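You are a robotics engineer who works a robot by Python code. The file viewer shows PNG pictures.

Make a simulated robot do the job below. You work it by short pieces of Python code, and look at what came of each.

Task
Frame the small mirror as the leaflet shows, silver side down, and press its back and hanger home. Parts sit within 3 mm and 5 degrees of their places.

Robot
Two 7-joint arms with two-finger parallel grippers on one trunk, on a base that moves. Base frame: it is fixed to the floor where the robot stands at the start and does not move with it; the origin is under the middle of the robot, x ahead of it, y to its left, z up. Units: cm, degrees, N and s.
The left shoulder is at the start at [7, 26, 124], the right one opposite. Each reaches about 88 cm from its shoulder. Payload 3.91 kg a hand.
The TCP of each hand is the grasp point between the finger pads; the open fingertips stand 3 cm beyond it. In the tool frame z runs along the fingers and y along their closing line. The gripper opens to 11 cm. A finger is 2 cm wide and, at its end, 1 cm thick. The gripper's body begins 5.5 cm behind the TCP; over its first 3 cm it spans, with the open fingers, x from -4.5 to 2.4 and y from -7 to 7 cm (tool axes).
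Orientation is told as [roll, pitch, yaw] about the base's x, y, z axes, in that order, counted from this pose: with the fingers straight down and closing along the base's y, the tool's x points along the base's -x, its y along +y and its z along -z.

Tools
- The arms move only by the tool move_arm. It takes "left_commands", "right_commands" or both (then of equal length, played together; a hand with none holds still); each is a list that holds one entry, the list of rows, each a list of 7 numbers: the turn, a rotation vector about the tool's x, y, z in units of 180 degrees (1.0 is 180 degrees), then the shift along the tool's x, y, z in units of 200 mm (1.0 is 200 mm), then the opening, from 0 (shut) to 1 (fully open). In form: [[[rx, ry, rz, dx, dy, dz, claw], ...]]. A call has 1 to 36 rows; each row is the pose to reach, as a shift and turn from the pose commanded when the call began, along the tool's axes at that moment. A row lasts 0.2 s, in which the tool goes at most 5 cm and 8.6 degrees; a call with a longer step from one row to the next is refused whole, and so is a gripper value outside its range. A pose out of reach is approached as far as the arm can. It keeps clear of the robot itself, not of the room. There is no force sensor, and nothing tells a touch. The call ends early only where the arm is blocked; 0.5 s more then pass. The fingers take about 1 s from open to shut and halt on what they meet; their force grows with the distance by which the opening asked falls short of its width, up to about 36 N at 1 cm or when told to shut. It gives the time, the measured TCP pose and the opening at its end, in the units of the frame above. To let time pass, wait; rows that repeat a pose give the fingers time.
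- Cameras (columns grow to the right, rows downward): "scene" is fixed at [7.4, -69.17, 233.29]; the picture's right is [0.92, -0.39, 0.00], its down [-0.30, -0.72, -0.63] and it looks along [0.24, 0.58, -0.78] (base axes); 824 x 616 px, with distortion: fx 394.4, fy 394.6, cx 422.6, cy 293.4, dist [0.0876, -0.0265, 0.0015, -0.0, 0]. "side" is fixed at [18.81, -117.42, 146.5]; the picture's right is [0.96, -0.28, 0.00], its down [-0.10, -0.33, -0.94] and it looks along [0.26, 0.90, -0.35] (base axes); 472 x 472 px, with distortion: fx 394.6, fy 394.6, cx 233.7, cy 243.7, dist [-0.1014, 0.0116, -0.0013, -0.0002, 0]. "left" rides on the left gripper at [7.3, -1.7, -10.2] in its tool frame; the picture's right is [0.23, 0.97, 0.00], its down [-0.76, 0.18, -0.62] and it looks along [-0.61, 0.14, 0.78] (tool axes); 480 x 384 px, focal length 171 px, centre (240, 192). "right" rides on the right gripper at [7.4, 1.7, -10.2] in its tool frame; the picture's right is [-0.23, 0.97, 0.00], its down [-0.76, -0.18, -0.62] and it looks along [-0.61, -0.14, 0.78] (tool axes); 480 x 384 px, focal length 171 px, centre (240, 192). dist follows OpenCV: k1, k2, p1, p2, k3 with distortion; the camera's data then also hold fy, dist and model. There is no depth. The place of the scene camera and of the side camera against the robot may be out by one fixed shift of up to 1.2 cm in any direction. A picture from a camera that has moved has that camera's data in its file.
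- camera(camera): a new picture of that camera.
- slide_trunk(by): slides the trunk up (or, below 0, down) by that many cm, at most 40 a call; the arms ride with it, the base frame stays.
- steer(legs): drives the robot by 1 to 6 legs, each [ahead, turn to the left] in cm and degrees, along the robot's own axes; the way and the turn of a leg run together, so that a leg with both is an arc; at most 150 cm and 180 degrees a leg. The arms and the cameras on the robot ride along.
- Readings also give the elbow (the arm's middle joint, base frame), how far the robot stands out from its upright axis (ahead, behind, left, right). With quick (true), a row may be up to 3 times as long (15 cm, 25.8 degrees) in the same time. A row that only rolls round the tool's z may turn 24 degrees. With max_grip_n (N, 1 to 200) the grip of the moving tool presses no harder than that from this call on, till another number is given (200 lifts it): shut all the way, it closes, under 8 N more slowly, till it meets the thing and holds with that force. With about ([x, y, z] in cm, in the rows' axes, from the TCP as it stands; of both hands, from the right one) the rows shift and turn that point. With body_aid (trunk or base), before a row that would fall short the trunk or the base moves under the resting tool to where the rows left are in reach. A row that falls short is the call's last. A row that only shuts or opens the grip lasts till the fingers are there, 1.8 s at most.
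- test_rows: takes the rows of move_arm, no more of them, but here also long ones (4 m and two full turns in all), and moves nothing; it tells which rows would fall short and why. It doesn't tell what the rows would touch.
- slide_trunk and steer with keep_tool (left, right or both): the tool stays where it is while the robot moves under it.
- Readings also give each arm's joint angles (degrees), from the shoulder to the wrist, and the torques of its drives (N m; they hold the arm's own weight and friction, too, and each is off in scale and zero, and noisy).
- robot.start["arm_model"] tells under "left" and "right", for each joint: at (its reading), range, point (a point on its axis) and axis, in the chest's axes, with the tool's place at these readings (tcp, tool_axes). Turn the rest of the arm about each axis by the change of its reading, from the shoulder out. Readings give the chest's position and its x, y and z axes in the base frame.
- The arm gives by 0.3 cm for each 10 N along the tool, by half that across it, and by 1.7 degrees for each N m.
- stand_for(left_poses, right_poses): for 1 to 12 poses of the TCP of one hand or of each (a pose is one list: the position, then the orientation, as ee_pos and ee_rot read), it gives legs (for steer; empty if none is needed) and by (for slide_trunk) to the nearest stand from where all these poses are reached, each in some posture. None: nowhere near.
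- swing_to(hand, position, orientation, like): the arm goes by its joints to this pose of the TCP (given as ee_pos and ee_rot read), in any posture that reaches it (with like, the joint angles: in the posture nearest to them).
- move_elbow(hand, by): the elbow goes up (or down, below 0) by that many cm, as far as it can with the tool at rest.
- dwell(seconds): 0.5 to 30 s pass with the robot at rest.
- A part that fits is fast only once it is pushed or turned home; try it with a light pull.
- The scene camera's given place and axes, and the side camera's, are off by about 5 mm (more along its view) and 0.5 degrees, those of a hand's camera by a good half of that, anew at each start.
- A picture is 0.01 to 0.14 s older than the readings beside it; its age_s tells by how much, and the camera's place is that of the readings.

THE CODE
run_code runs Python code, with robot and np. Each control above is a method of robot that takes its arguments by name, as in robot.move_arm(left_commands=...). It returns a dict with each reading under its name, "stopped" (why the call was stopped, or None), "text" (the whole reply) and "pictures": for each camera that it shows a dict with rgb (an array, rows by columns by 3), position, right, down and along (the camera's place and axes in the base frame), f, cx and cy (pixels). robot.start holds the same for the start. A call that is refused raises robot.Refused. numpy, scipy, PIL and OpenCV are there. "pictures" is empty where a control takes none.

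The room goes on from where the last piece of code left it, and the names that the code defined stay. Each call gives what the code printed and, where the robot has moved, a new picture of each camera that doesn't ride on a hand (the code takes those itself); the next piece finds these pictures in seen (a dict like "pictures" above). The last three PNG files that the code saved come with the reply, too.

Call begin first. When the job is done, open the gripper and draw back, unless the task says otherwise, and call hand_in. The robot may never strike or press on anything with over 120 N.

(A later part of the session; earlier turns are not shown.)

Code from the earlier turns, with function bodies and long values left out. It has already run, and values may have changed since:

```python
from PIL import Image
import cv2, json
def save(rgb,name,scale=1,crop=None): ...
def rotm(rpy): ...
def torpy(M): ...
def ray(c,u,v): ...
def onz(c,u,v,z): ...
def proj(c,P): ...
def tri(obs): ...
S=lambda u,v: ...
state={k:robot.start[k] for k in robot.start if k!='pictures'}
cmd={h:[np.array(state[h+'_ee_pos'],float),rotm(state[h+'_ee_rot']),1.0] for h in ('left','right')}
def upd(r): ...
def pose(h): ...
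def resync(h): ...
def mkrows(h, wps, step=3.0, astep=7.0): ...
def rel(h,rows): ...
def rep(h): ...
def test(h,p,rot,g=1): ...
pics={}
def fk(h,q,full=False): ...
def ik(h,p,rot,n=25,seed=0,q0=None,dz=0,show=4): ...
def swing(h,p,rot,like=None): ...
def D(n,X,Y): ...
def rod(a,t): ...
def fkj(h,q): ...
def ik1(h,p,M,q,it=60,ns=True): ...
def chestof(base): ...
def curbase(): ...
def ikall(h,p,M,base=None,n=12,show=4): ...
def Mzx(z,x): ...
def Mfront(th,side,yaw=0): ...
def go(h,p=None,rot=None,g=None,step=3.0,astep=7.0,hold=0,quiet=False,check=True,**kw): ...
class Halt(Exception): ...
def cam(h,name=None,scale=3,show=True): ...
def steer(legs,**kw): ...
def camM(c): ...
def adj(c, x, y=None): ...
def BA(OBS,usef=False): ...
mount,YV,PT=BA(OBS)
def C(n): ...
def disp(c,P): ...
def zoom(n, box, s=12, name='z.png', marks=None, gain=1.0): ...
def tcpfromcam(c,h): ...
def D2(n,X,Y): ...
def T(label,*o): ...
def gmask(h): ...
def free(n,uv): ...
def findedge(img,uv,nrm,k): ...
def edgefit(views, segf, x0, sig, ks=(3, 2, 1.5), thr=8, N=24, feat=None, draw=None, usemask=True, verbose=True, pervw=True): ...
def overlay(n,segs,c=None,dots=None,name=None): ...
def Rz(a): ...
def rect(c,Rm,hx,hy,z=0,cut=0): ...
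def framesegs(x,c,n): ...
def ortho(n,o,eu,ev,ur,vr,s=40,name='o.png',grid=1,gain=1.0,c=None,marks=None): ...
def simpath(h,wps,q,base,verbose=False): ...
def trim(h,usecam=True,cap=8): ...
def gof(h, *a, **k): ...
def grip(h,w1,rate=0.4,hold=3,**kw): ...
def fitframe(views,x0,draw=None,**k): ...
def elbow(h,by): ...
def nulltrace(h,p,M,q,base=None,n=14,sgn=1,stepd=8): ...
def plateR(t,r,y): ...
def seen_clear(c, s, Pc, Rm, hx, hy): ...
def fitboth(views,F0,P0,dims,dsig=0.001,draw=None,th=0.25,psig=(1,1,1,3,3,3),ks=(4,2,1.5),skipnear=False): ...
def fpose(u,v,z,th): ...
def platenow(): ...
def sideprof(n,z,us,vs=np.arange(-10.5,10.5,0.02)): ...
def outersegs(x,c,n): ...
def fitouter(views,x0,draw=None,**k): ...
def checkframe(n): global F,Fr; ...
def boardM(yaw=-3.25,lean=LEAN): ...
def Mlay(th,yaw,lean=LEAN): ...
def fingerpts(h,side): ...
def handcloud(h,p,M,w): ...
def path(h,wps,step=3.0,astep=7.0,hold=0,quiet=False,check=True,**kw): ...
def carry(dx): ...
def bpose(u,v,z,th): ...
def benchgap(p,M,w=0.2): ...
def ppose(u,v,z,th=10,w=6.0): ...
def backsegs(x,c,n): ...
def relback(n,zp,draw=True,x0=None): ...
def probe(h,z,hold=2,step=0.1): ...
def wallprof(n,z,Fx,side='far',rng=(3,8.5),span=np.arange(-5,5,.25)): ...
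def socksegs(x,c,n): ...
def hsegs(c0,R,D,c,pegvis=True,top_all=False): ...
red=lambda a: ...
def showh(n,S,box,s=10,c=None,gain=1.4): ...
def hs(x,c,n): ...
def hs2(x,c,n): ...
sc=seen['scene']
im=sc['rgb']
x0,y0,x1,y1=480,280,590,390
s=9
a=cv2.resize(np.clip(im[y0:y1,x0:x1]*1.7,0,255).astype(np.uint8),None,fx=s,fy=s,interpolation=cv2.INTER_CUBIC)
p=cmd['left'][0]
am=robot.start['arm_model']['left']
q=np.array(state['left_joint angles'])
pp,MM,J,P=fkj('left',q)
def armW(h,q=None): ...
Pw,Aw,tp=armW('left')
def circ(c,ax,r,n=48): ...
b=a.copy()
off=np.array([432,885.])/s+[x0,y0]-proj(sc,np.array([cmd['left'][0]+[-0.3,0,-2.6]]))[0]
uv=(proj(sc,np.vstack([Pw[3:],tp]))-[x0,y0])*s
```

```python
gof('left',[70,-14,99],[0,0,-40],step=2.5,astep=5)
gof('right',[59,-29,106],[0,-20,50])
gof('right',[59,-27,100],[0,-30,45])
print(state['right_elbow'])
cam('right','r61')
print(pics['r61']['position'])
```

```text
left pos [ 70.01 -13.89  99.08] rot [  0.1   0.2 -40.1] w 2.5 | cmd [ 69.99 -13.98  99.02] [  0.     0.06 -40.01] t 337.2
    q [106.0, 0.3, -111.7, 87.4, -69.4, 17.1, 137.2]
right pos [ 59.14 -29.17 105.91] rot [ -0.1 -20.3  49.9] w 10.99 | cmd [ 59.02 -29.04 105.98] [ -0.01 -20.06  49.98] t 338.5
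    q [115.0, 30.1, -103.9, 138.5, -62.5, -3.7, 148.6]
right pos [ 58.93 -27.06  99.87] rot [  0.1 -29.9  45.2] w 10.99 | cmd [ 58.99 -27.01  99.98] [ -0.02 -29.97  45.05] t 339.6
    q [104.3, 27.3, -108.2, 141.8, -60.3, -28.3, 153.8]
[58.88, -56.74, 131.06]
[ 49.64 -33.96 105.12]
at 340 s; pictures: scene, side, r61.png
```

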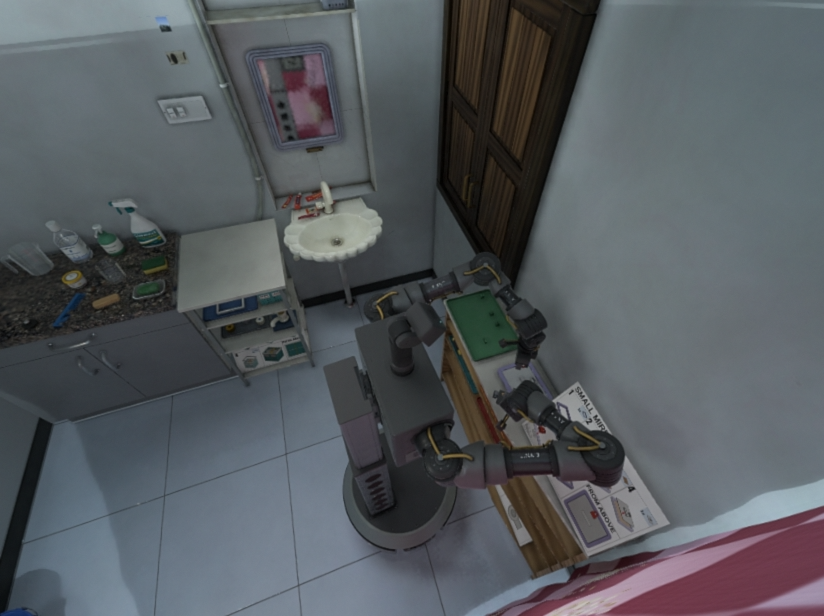

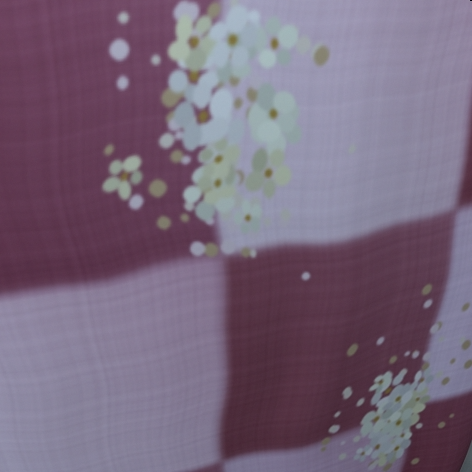

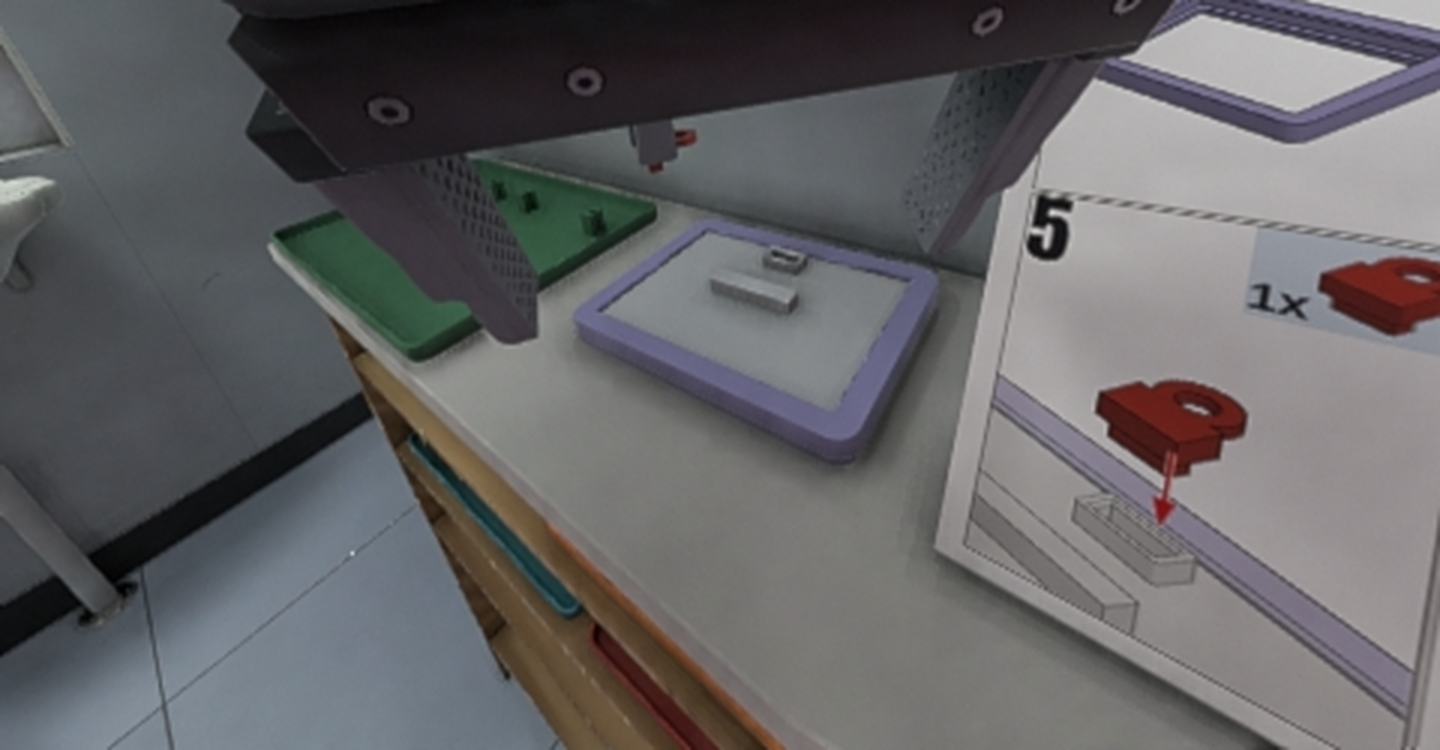

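```python
gof('left',[65,-18.6,100],[0,0,-45],step=2,astep=5)
cam('right','r62',show=False);cam('left','l68',show=False)
q=disp(adj(pics['r62'],mount['r']),np.array([cmd['left'][0]+[0,0,-3]]))[0];print(q)
zoom('r62',(q[0]-90,q[1]-75,q[0]+90,q[1]+75),16,'a.png',gain=1.4)
```

```text
left pos [ 65.04 -18.66  99.9 ] rot [ -0.2  -0.2 -45.1] w 2.5 | cmd [ 65.03 -18.6   99.99] [ -0.04  -0.03 -45.01] t 341.0
    q [107.3, -4.5, -108.3, 93.4, -69.1, 16.1, 143.1]
[655.28 177.47]
at 341 s; pictures: scene, side, a.png
```

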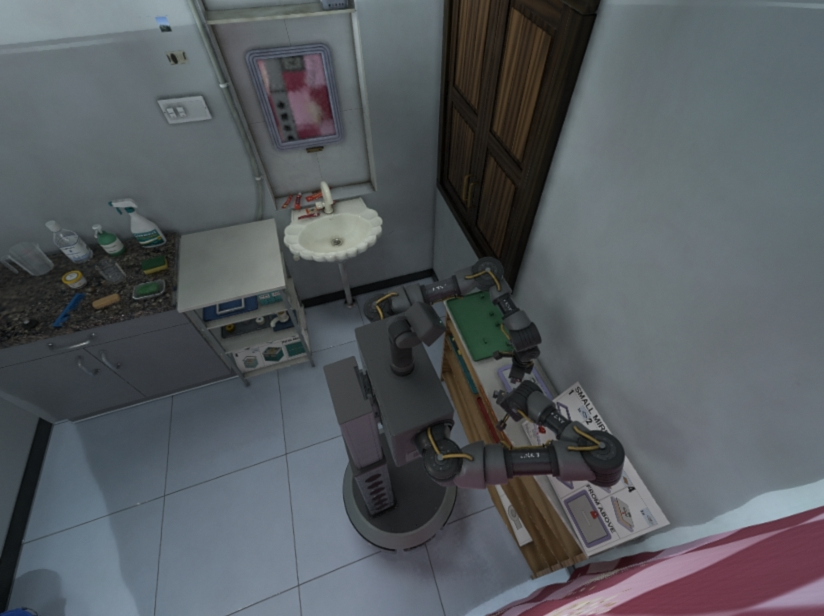

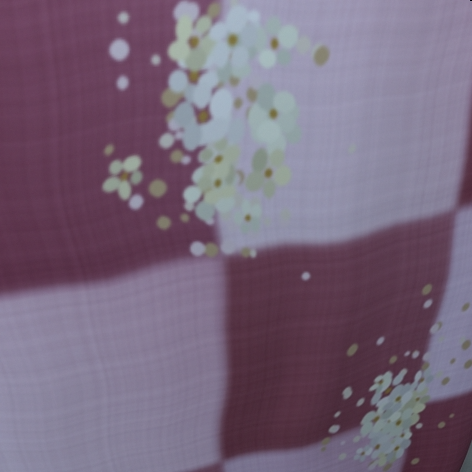

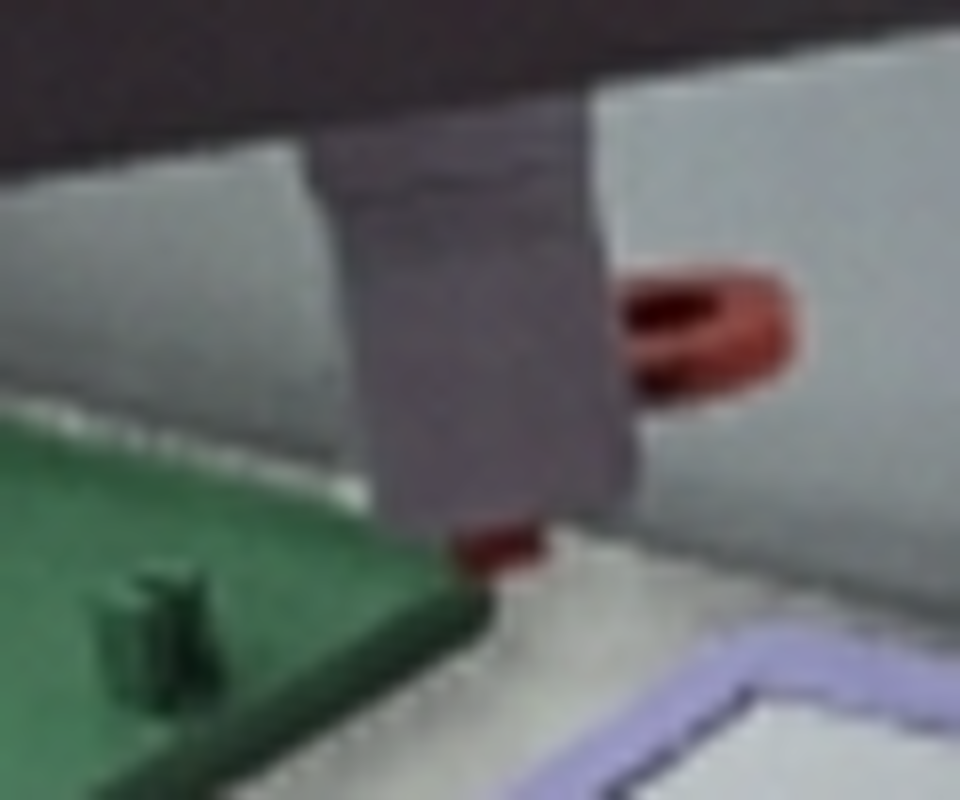

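```python
gof('left',[65,-18.6,99.3],[-22,0,-45],step=2,astep=5)
cam('right','r63',show=False)
p,M=cmd['left'][0],cmd['left'][1]
c=adj(pics['r63'],mount['r']);print('cam in tool',M.T@(c['position']-p))
a1=ortho('r63',p+M@[0,-1.0,3],-M[:,0],M[:,2],(-2.5,3.5),(-3,2),s=140,name='a.png',grid=0.5,gain=1.5)
```

```text
left pos [ 64.95 -18.63  99.25] rot [-22.   -0.1 -45. ] w 2.5 | cmd [ 64.99 -18.59  99.29] [-22.02  -0.01 -45.  ] t 342.4
    q [99.7, 5.4, -103.9, 89.3, -61.7, 26.5, 133.8]
cam in tool [  0.26 -22.2    2.64]
at 342 s; pictures: scene, side, a.png
```

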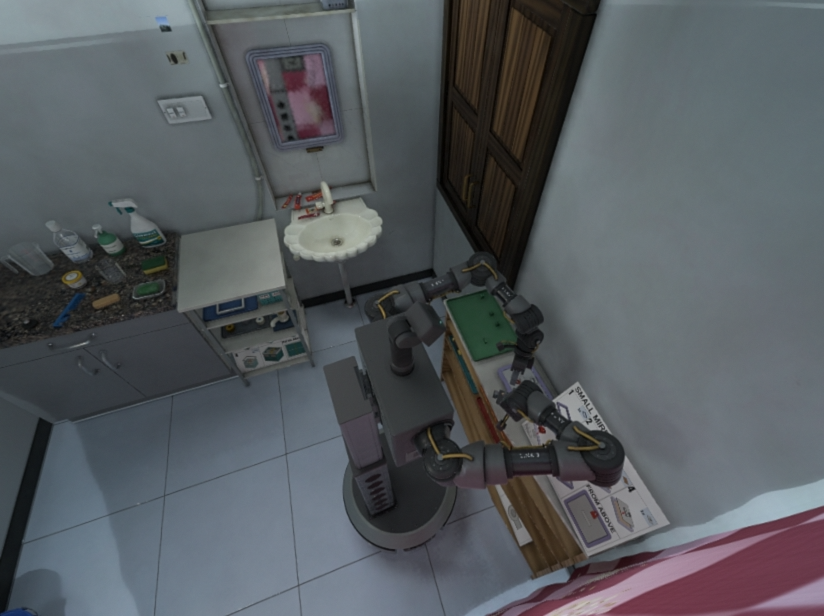

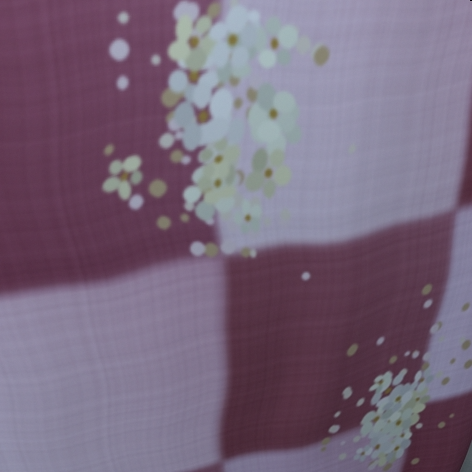

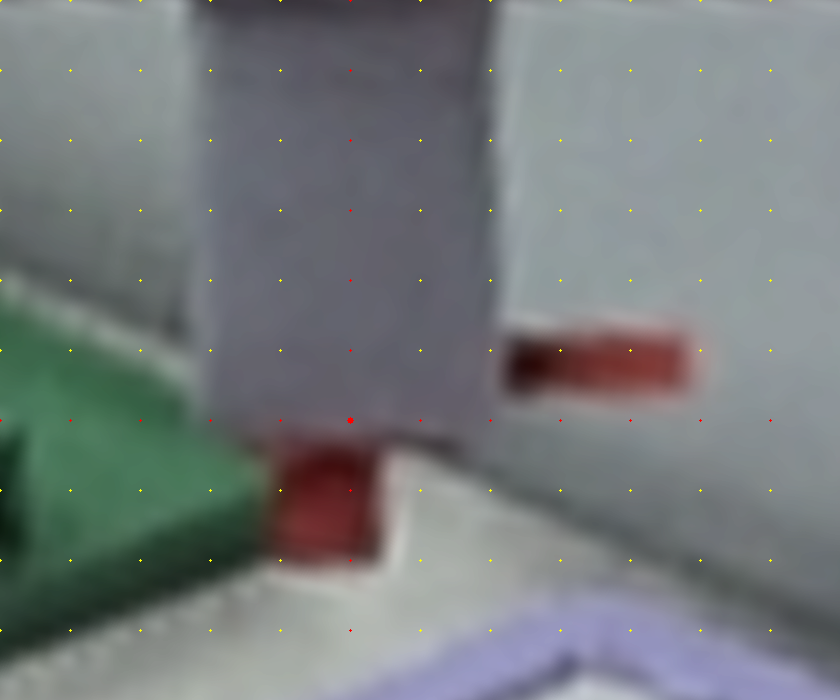

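```python
gof('left',[70,-17,96],[0,0,-30],step=2,astep=5)
gof('left',[76.3,-18.3,95],[0,-3,-4],step=2,astep=5)
cam('left','l69');cam('right','r64')
```

```text
left pos [ 69.95 -16.99  96.1 ] rot [  0.1  -0.2 -30.2] w 2.5 | cmd [ 69.99 -17.    96.01] [  0.02  -0.04 -30.03] t 344.1
    q [102.3, -4.3, -112.0, 82.3, -68.8, 14.9, 147.1]
left pos [ 76.29 -18.31  95.  ] rot [-0.1 -2.9 -4.1] w 2.5 | cmd [ 76.29 -18.31  95.  ] [-0.01 -2.98 -4.03] t 345.8
    q [98.1, -9.9, -112.7, 61.0, -71.3, 15.8, 158.4]
at 346 s; pictures: scene, side, l69.png, r64.png
```

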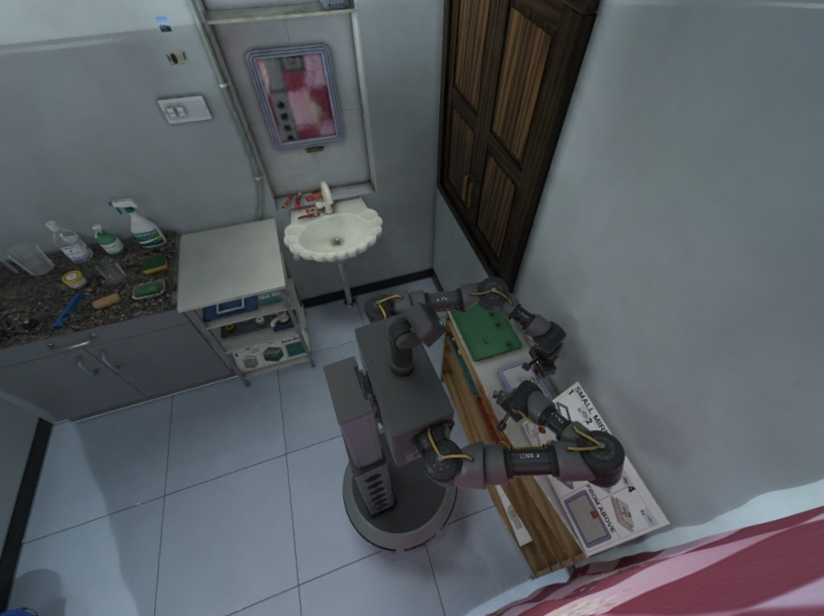

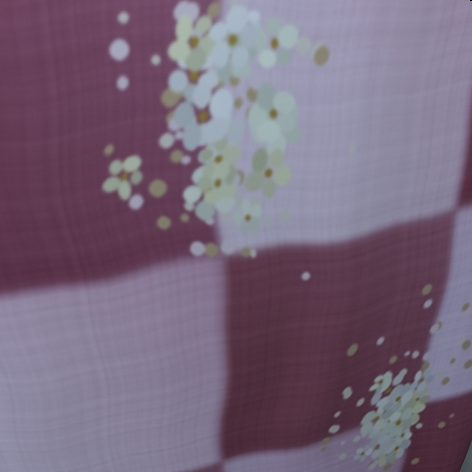

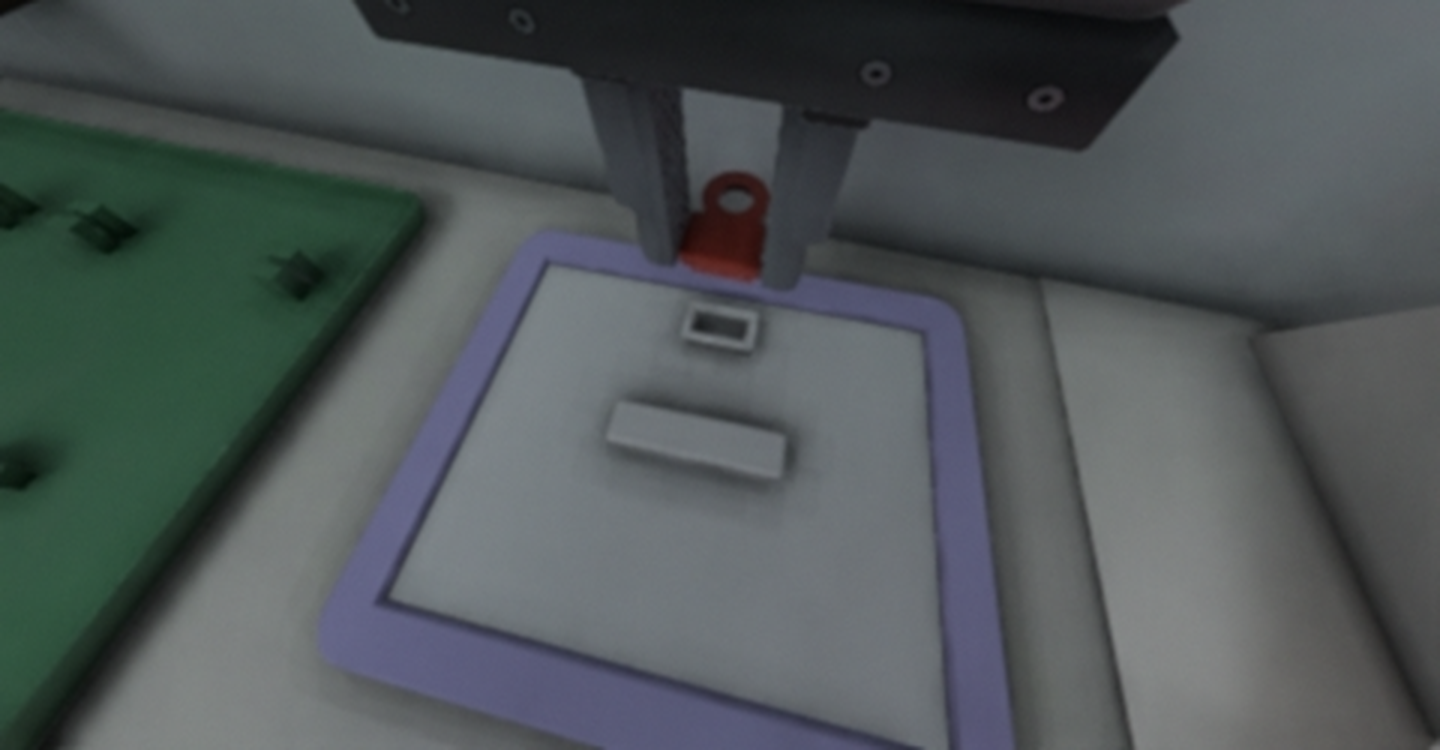

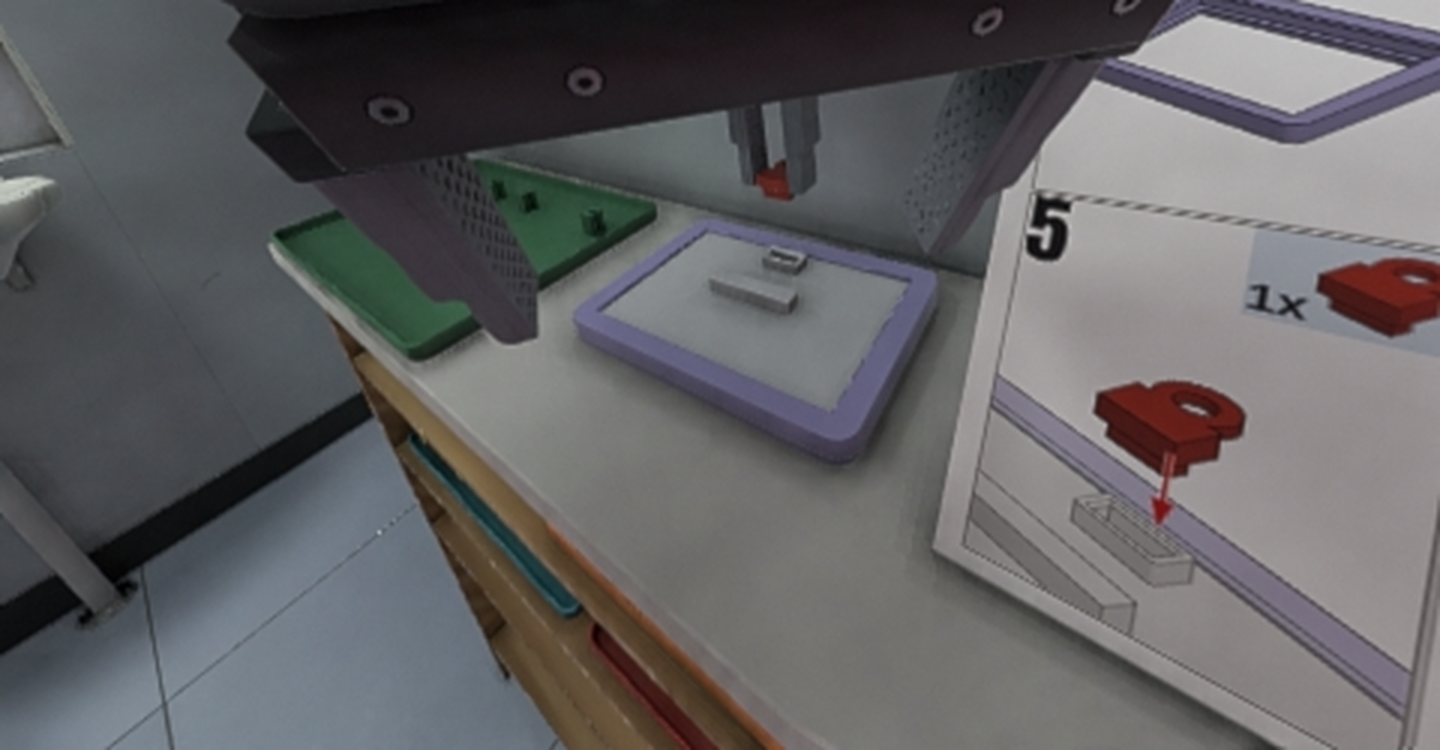

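```python
def hid(c,n,A,B):
    # is the segment hidden by the held hanger or the fingers (left camera only)?
    if n[0]!='l' or int(n[1:])<66: return False
    q=disp(c,np.array([A,(A+B)/2,B]));poly=np.array([[575,60],[875,100],[830,250],[805,300],[760,298],[670,275],[635,268],[605,205]],np.float32)
    return any(cv2.pointPolygonTest(poly,(float(u),float(v)),True)>-4 for u,v in q)
def asm(x,c,n):
    cx,cy,yaw,zt,A,B,a,b, hdx,hdy,hz,hhx,hhy, sdx,sdy,sz,shx,shy,sox,soy=x
    R=Rz(yaw);o=np.array([cx,cy,zt]);S=framesegs([cx,cy,yaw,zt,A,B,a,b,0.19],c,n)
    S2=[]
    for s in S:   # split the long edges so that hidden parts can be left out
        for t in range(4): S2.append(None if s is None else (s[0]+(s[1]-s[0])*t/4,s[0]+(s[1]-s[0])*(t+1)/4))
    S2+=[s[:2] for s in rect(o+R@[hdx,hdy,hz],R,hhx,hhy,0,0.15)]
    S2+=[s[:2] for s in rect(o+R@[sdx,sdy,sz],R,shx,shy,0,0.1)]+[s[:2] for s in rect(o+R@[sdx,sdy,sz],R,sox,soy,0,0.1)]
    return [None if s is None or hid(c,n,*s) else s for s in S2]
A0=[72.37,-18.13,-2.13,85.9,7.36,9.57,5.85,8.04, 0,0,0.65,0.7,3.0, 4.2,0,0.5,.44,1.04,.82,1.4]
AV=['l54','l55','l56','l67','l69','r61']
AX=edgefit(AV,asm,A0,[.5,.5,2,.3,.2,.2,.2,.2,.2,.2,.3,.1,.1,.3,.2,.3,.1,.1,.1,.1],ks=(1.8,1.3,1),N=8,usemask=True,thr=6)
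def sockof(x): return np.array([x[0],x[1],x[3]])+Rz(x[2])@x[13:16]
print(sockof(AX))
Image.fromarray(showh('l69',asm(AX,adj(pics['l69'],mount['l']),'l69'),(480,180,1020,540),7)).save('a.png')
Image.fromarray(showh('r61',asm(AX,adj(pics['r61'],mount['r']),'r61'),(660,210,900,360),14)).save('b.png')
```

```text
n 1397 med px 0.18 
 x [ 72.36 -18.14  -2.11  85.89   7.39   9.58   5.78   7.96   0.    -0.01   0.72   0.68   2.96   4.18   0.     0.53   0.43   1.04   0.81   1.4 ] 
 sd [0.05 0.03 0.06 0.09 0.04 0.05 0.03 0.04 0.01 0.01 0.03 0.01 0.01 0.02 0.01 0.03 0.01 0.01 0.01 0.01]
[ 76.54 -18.29  86.42]
at 346 s; pictures: a.png, b.png
```

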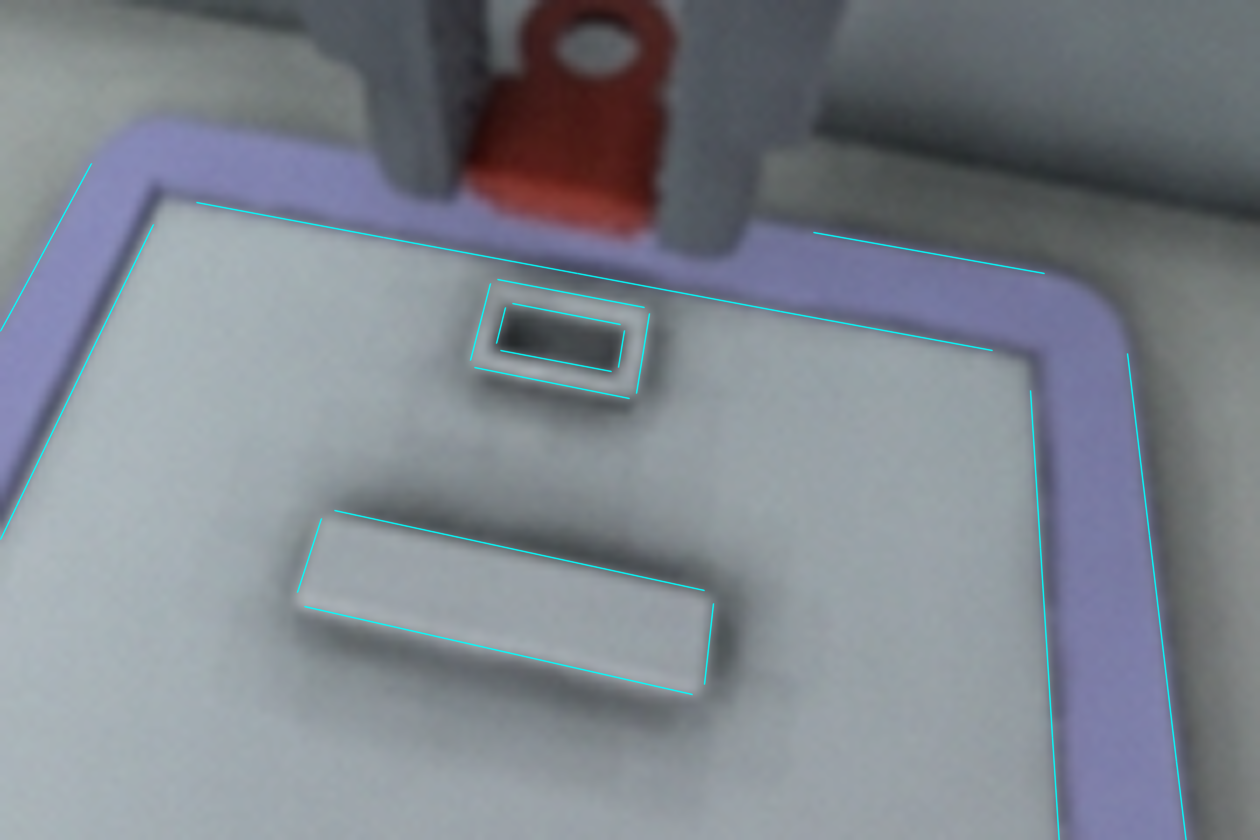

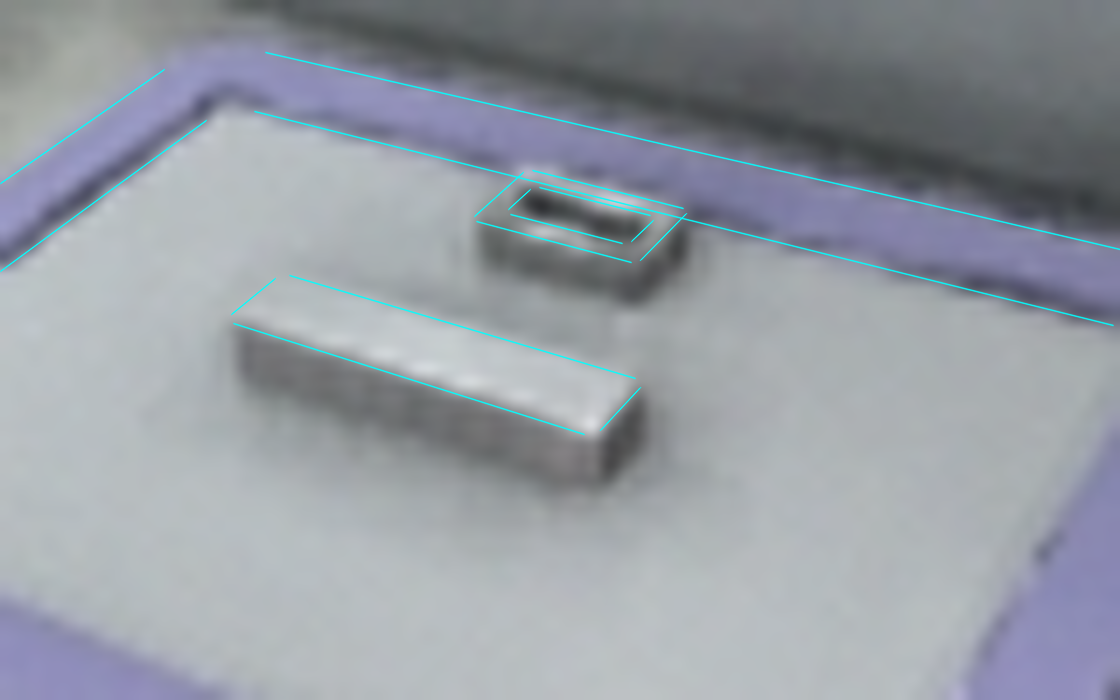

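```python
HD2=np.array([0.81,1.28,0.8,1.54,1.13,0.46,-0.05,0.41,0.98,0.88])
def inhand(n,zt=2.2,show=None):
    pc,Mc=tcpfromcam(pics[n],'l');R0=Mc@np.diag([-1,1,-1.])
    def f(x,c,nn):
        S=hsegs(pc+R0@x[:3],R0@Rz(x[3]),HD2,c,pegvis=False);S[2]=None;S[1]=None;S[3]=None;S[4]=None
        return S
    x=edgefit([n],f,[-0.12,0,-zt,0],[.5,.5,.005,1],ks=(2,1.5,1.2),N=6,feat=red,usemask=False,thr=4,pervw=False,verbose=False)
    if show: Image.fromarray(showh(n,f(x,adj(pics[n],mount['l']),n),(630,150,840,330),12)).save(show)
    return x
print(inhand('l69',show='b.png'),inhand('l66'),inhand('l68'))
def locate(n):
    x=edgefit([n],lambda x,c,nn:asm(np.r_[x,AX[4:]],c,nn),AX[:4],[.5,.5,2,.3],ks=(2,1.3,1),N=8,thr=6,pervw=False,verbose=False)
    s=sockof(np.r_[x,AX[4:]]);pc,Mc=tcpfromcam(pics[n],'l');R0=Mc@np.diag([-1,1,-1.])
    peg=pc+R0@PEG
    print(n,'socket',s,'yaw %.2f'%x[2],'| tcp',pc,torpy(Mc),'| socket - peg',s-peg,'dyaw %.2f'%(x[2]-torpy(Mc)[2]))
    return x,s-peg
PEG=np.array([-0.16,0,-3.9])
gof('left',[76.7,-18.3,90.95],[0,0,-2.1],step=1,astep=3)
cam('left','l70',show=False);cam('right','r65',show=False)
x,d=locate('l70')
Image.fromarray(np.hstack([showh('l70',asm(np.r_[x,AX[4:]],adj(pics['l70'],mount['l']),'l70'),(570,150,900,480),7)[:770],zoom('r65',(720,180,855,312),17.5,None,gain=1.4)[:770]])).save('a.png')
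```

```text
[-0.22 -0.08 -2.2  -0.08] [-0.2  -0.09 -2.2   0.03] [-0.21 -0.1  -2.2  -0.06]
left pos [ 76.66 -18.33  90.95] rot [ 0.2 -0.3 -2.2] w 2.5 | cmd [ 76.7  -18.3   90.95] [ 0.05 -0.07 -2.12] t 347.2
    q [93.3, -12.8, -115.7, 52.2, -70.5, 18.1, 155.4]
l70 socket [ 76.56 -18.25  86.45] yaw -2.12 | tcp [ 76.7  -18.28  90.96] [ 0.21 -0.27 -2.21] | socket - peg [-0.    0.01 -0.61] dyaw 0.09
at 347 s; pictures: scene, side, b.png, a.png
```

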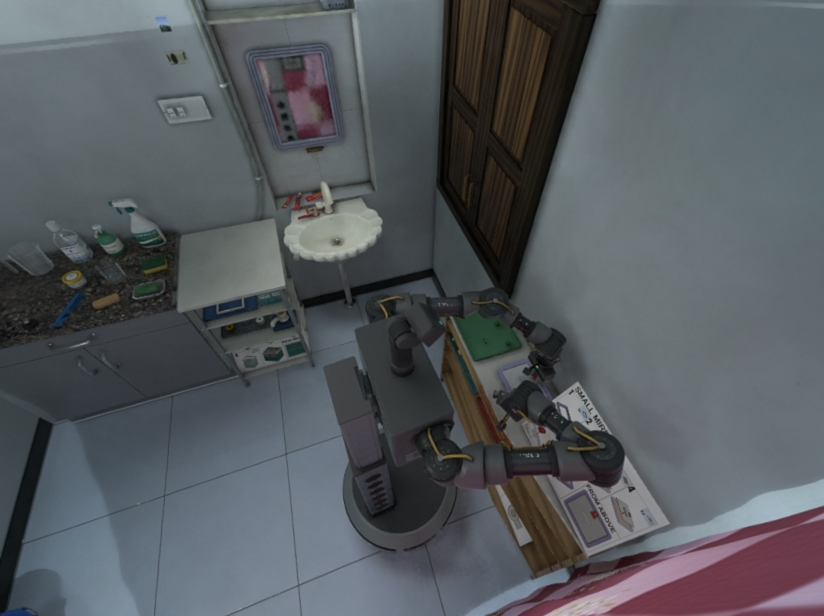

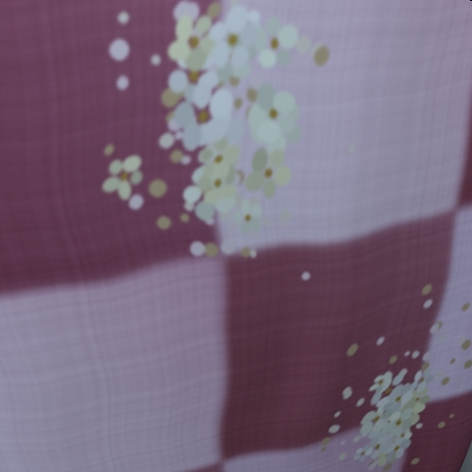

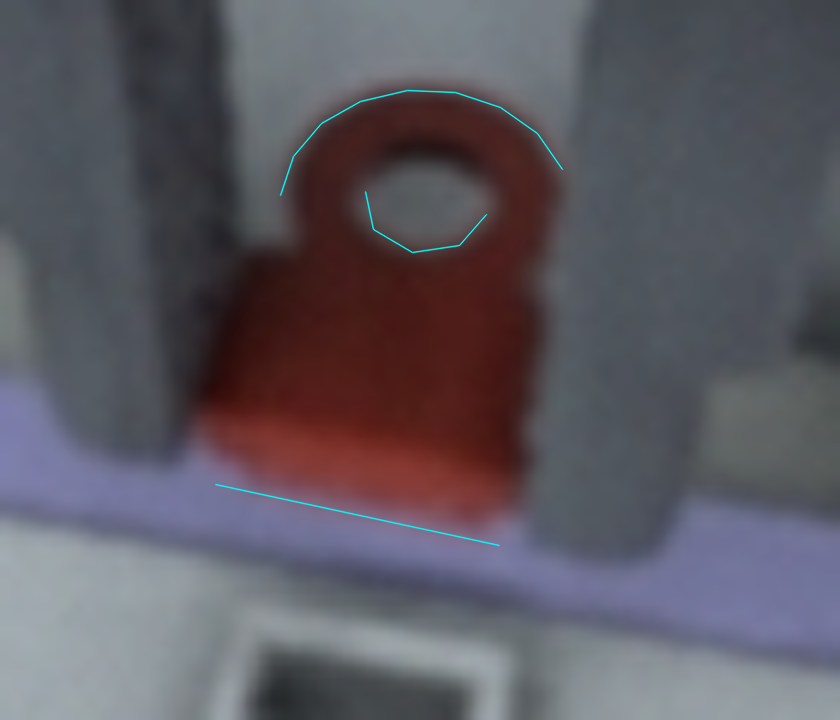

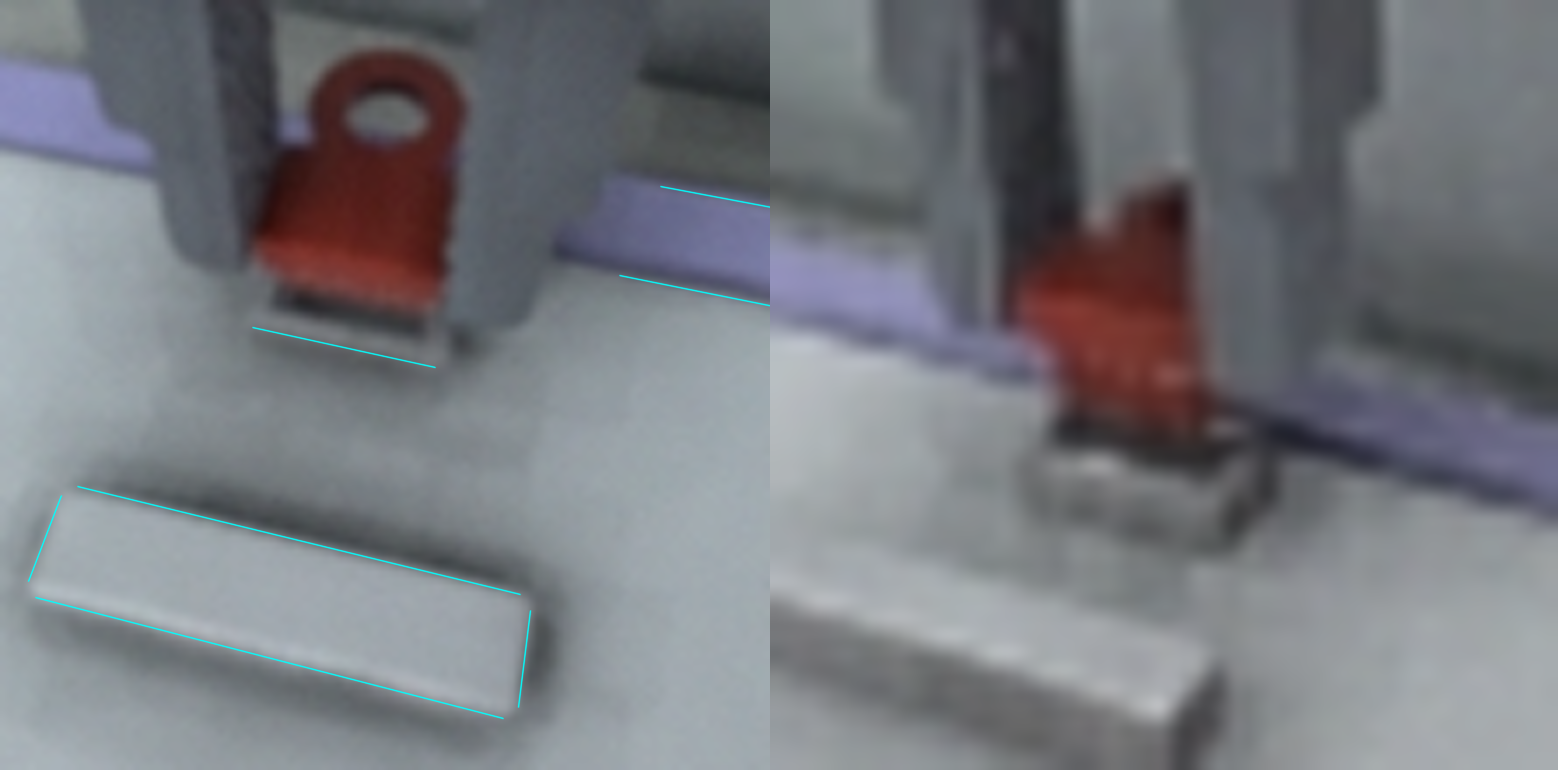

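```python
def chk(nl,nr,name='a.png'):
    cam('left',nl,show=False);cam('right',nr,show=False)
    x,d=locate(nl);R=Rz(x[2]);s=sockof(np.r_[x,AX[4:]])
    mk=rect(s,R,AX[16],AX[17])
    a=ortho(nl,s,-R[:,1],-R[:,0],(-2.5,2.5),(-2.5,2),s=150,name=None,grid=0,gain=1.6,marks=mk,c=adj(pics[nl],mount['l']))
    b=zoom(nr,(720,195,855,312),17.5,None,gain=1.4)
    h=min(len(a),len(b));Image.fromarray(np.hstack([a[:h],b[:h]])).save(name);return x,d
go('left',[76.7,-18.3,90.5],step=0.15,hold=1)
x,d=chk('l71','r66')
print(state['left_joint torques'])
```

```text
left pos [ 76.7  -18.31  90.48] rot [ 0.2 -0.3 -2.2] w 2.5 | cmd [ 76.7 -18.3  90.5] [ 0.05 -0.07 -2.12] t 348.3
    q [92.8, -12.9, -115.9, 51.8, -70.2, 17.9, 155.1]
l71 socket [ 76.4  -18.27  86.47] yaw -2.10 | tcp [ 76.61 -18.3   90.57] [ 0.18 -0.19 -2.23] | socket - peg [-0.06  0.01 -0.2 ] dyaw 0.13
[24.48, -1.1, 3.15, -2.72, 0.03, -0.01, 0.18]
at 348 s; pictures: scene, side, a.png
```

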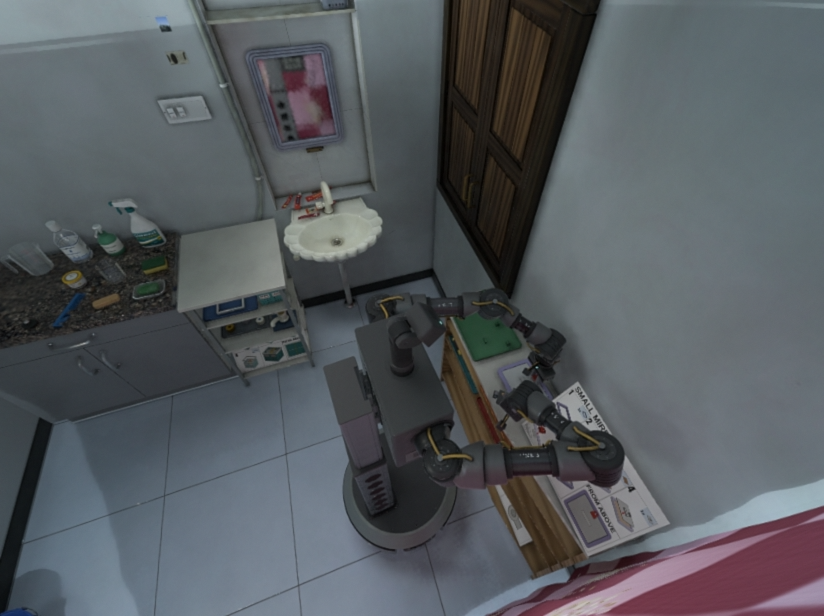

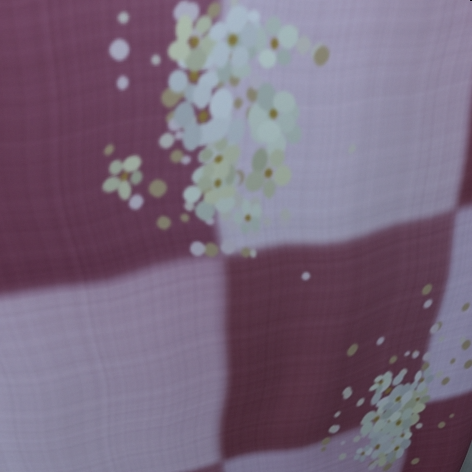

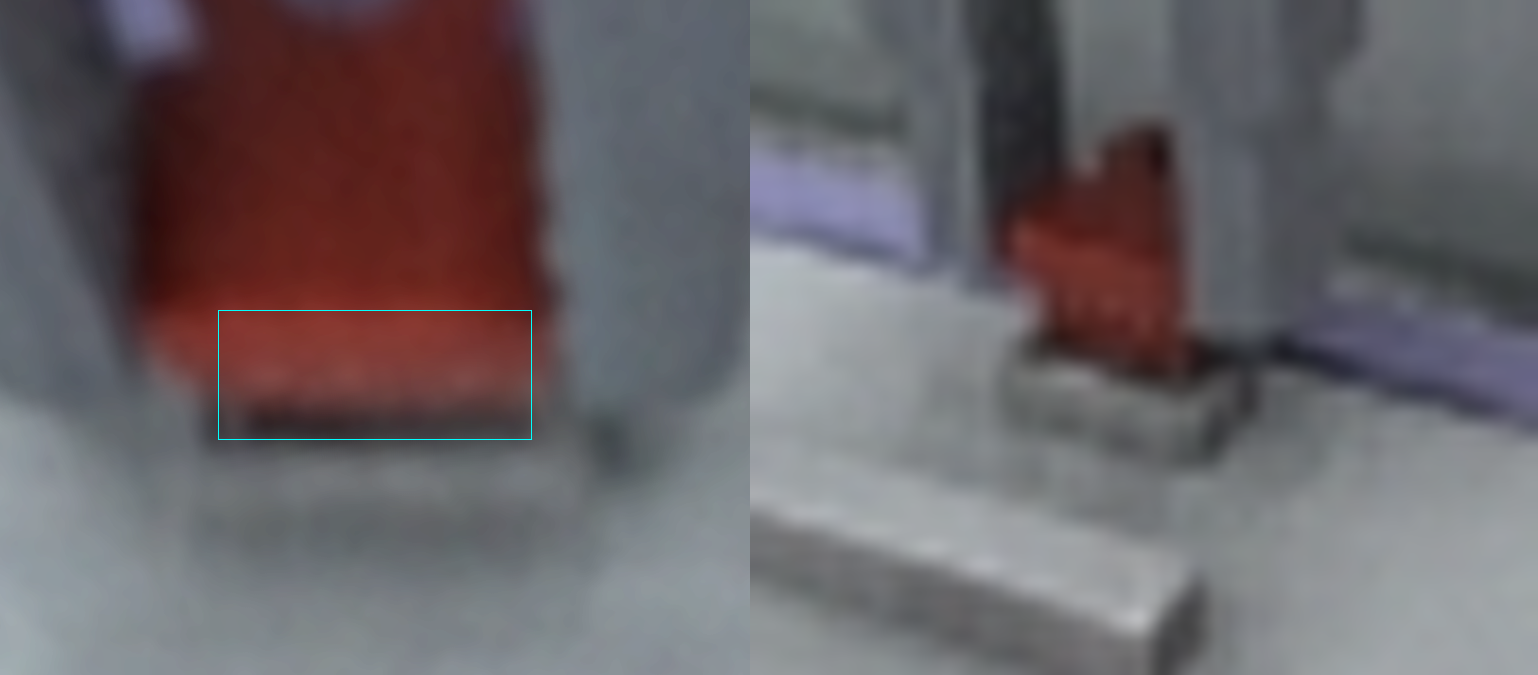

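```python
go('left',[76.61,-18.3,90.45],step=0.05,hold=1,quiet=True)
probe('left',90.2)
probe('left',90.0)
x,d=chk('l72','r67')
```

```text
cmd z 90.20 | read [ 76.54 -18.51  90.25] cam z 90.23 lag 0.04 | rot [ 0.2 -0.3 -2.2] | tq [24.13, -0.61, 3.41, -1.53, -0.05, 0.02, 0.26] w 2.5
cmd z 90.00 | read [ 76.62 -18.42  90.05] cam z 89.93 lag -0.01 | rot [ 0.1 -0.3 -2.2] | tq [24.54, -1.06, 3.1, -2.56, -0.13, 0.08, 0.16] w 2.5
l72 socket [ 76.34 -18.33  86.43] yaw -2.24 | tcp [ 76.49 -18.34  89.93] [ 0.13 -0.26 -2.29] | socket - peg [-0.01 -0.01  0.39] dyaw 0.05
at 351 s; pictures: scene, side, a.png
```

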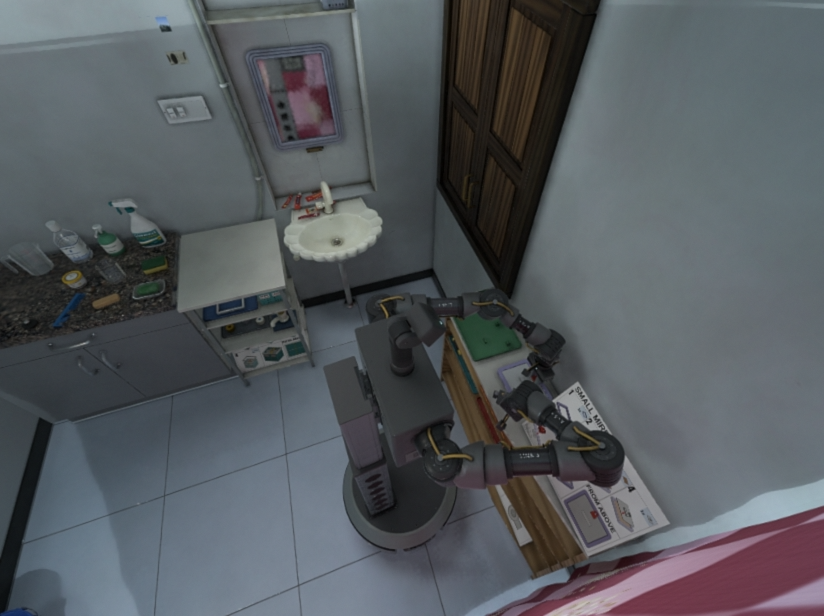

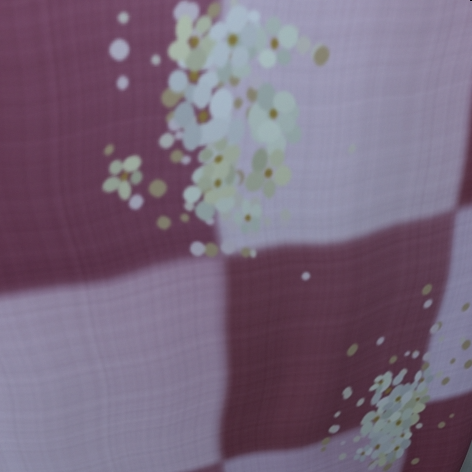

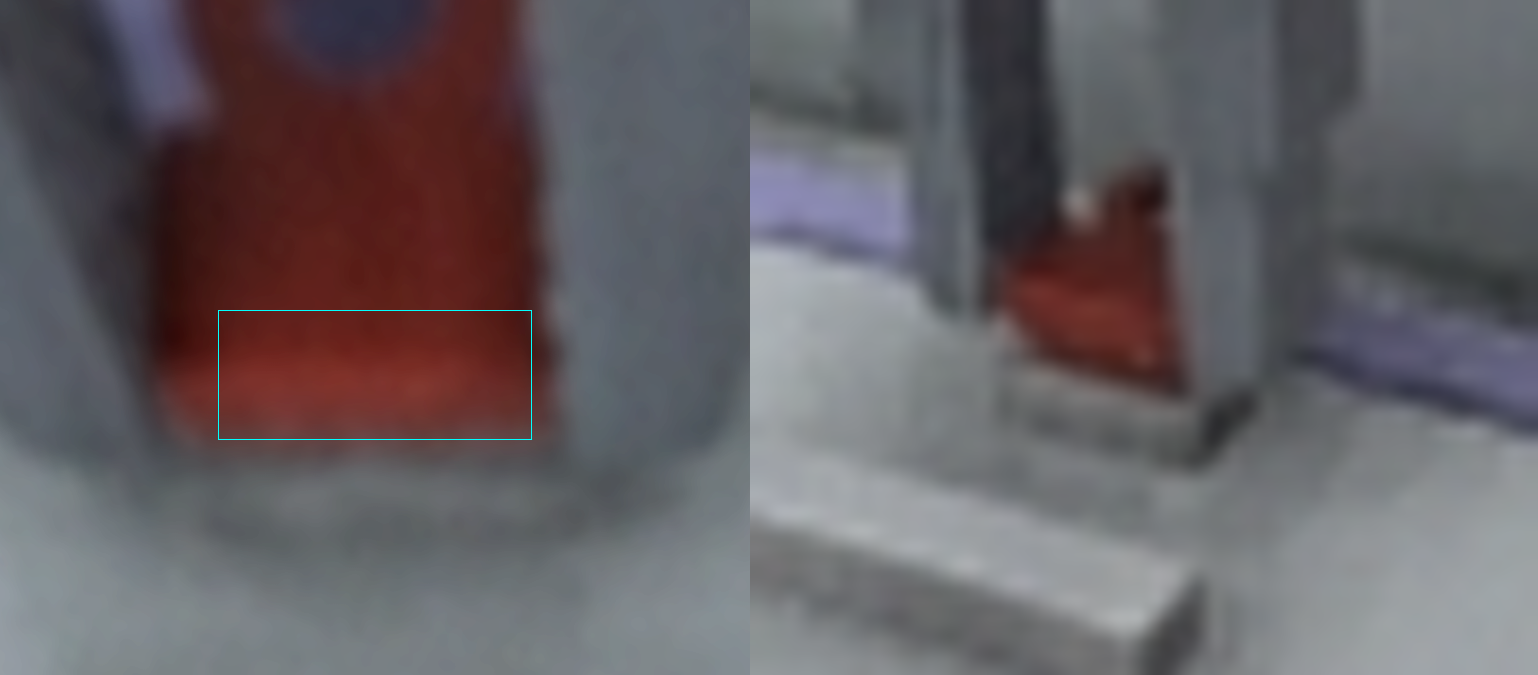

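```python
for i,z in enumerate([89.8,89.6,89.4,89.2]):
    probe('left',z)
    cam('left','l%d'%(73+i),show=False);locate('l%d'%(73+i))
x,d=chk('l77','r68')
```

```text
cmd z 89.80 | read [ 76.56 -18.36  89.85] cam z 89.80 lag 0.02 | rot [ 0.2 -0.3 -2.2] | tq [25.38, -0.74, 3.8, -2.21, -0.06, 0.12, 0.24] w 2.5
l73 socket [ 76.48 -18.3   86.47] yaw -2.21 | tcp [ 76.65 -18.33  89.8 ] [ 0.19 -0.22 -2.26] | socket - peg [-0.03  0.01  0.58] dyaw 0.05
cmd z 89.60 | read [ 76.62 -18.37  89.52] cam z 89.78 lag 0.05 | rot [ 0.2 -0.3 -2.2] | tq [24.56, -1.34, 3.41, -1.95, -0.01, -0.02, 0.29] w 2.5
l74 socket [ 76.46 -18.3   86.6 ] yaw -2.18 | tcp [ 76.66 -18.32  89.78] [ 0.12 -0.29 -2.22] | socket - peg [-0.06  0.01  0.72] dyaw 0.05
cmd z 89.40 | read [ 76.58 -18.34  89.51] cam z 89.54 lag 0.12 | rot [ 0.2 -0.2 -2.2] | tq [22.05, -1.24, 2.75, -1.32, 0.02, -0.03, 0.24] w 2.5
l75 socket [ 76.52 -18.32  86.36] yaw -2.15 | tcp [ 76.52 -18.31  89.54] [ 0.3  -0.18 -2.16] | socket - peg [ 0.14 -0.04  0.73] dyaw 0.00
cmd z 89.20 | read [ 76.58 -18.34  89.51] cam z 89.53 lag 0.32 | rot [ 0.2 -0.2 -2.2] | tq [19.71, -1.32, 2.19, -0.86, 0.07, 0.0, 0.26] w 2.5
l76 socket [ 76.51 -18.32  86.35] yaw -2.21 | tcp [ 76.52 -18.3   89.53] [ 0.29 -0.21 -2.16] | socket - peg [ 0.13 -0.04  0.72] dyaw -0.05
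l77 socket [ 76.5  -18.32  86.35] yaw -2.15 | tcp [ 76.52 -18.3   89.53] [ 0.29 -0.21 -2.16] | socket - peg [ 0.13 -0.04  0.73] dyaw 0.00
at 355 s; pictures: scene, side, a.png
```

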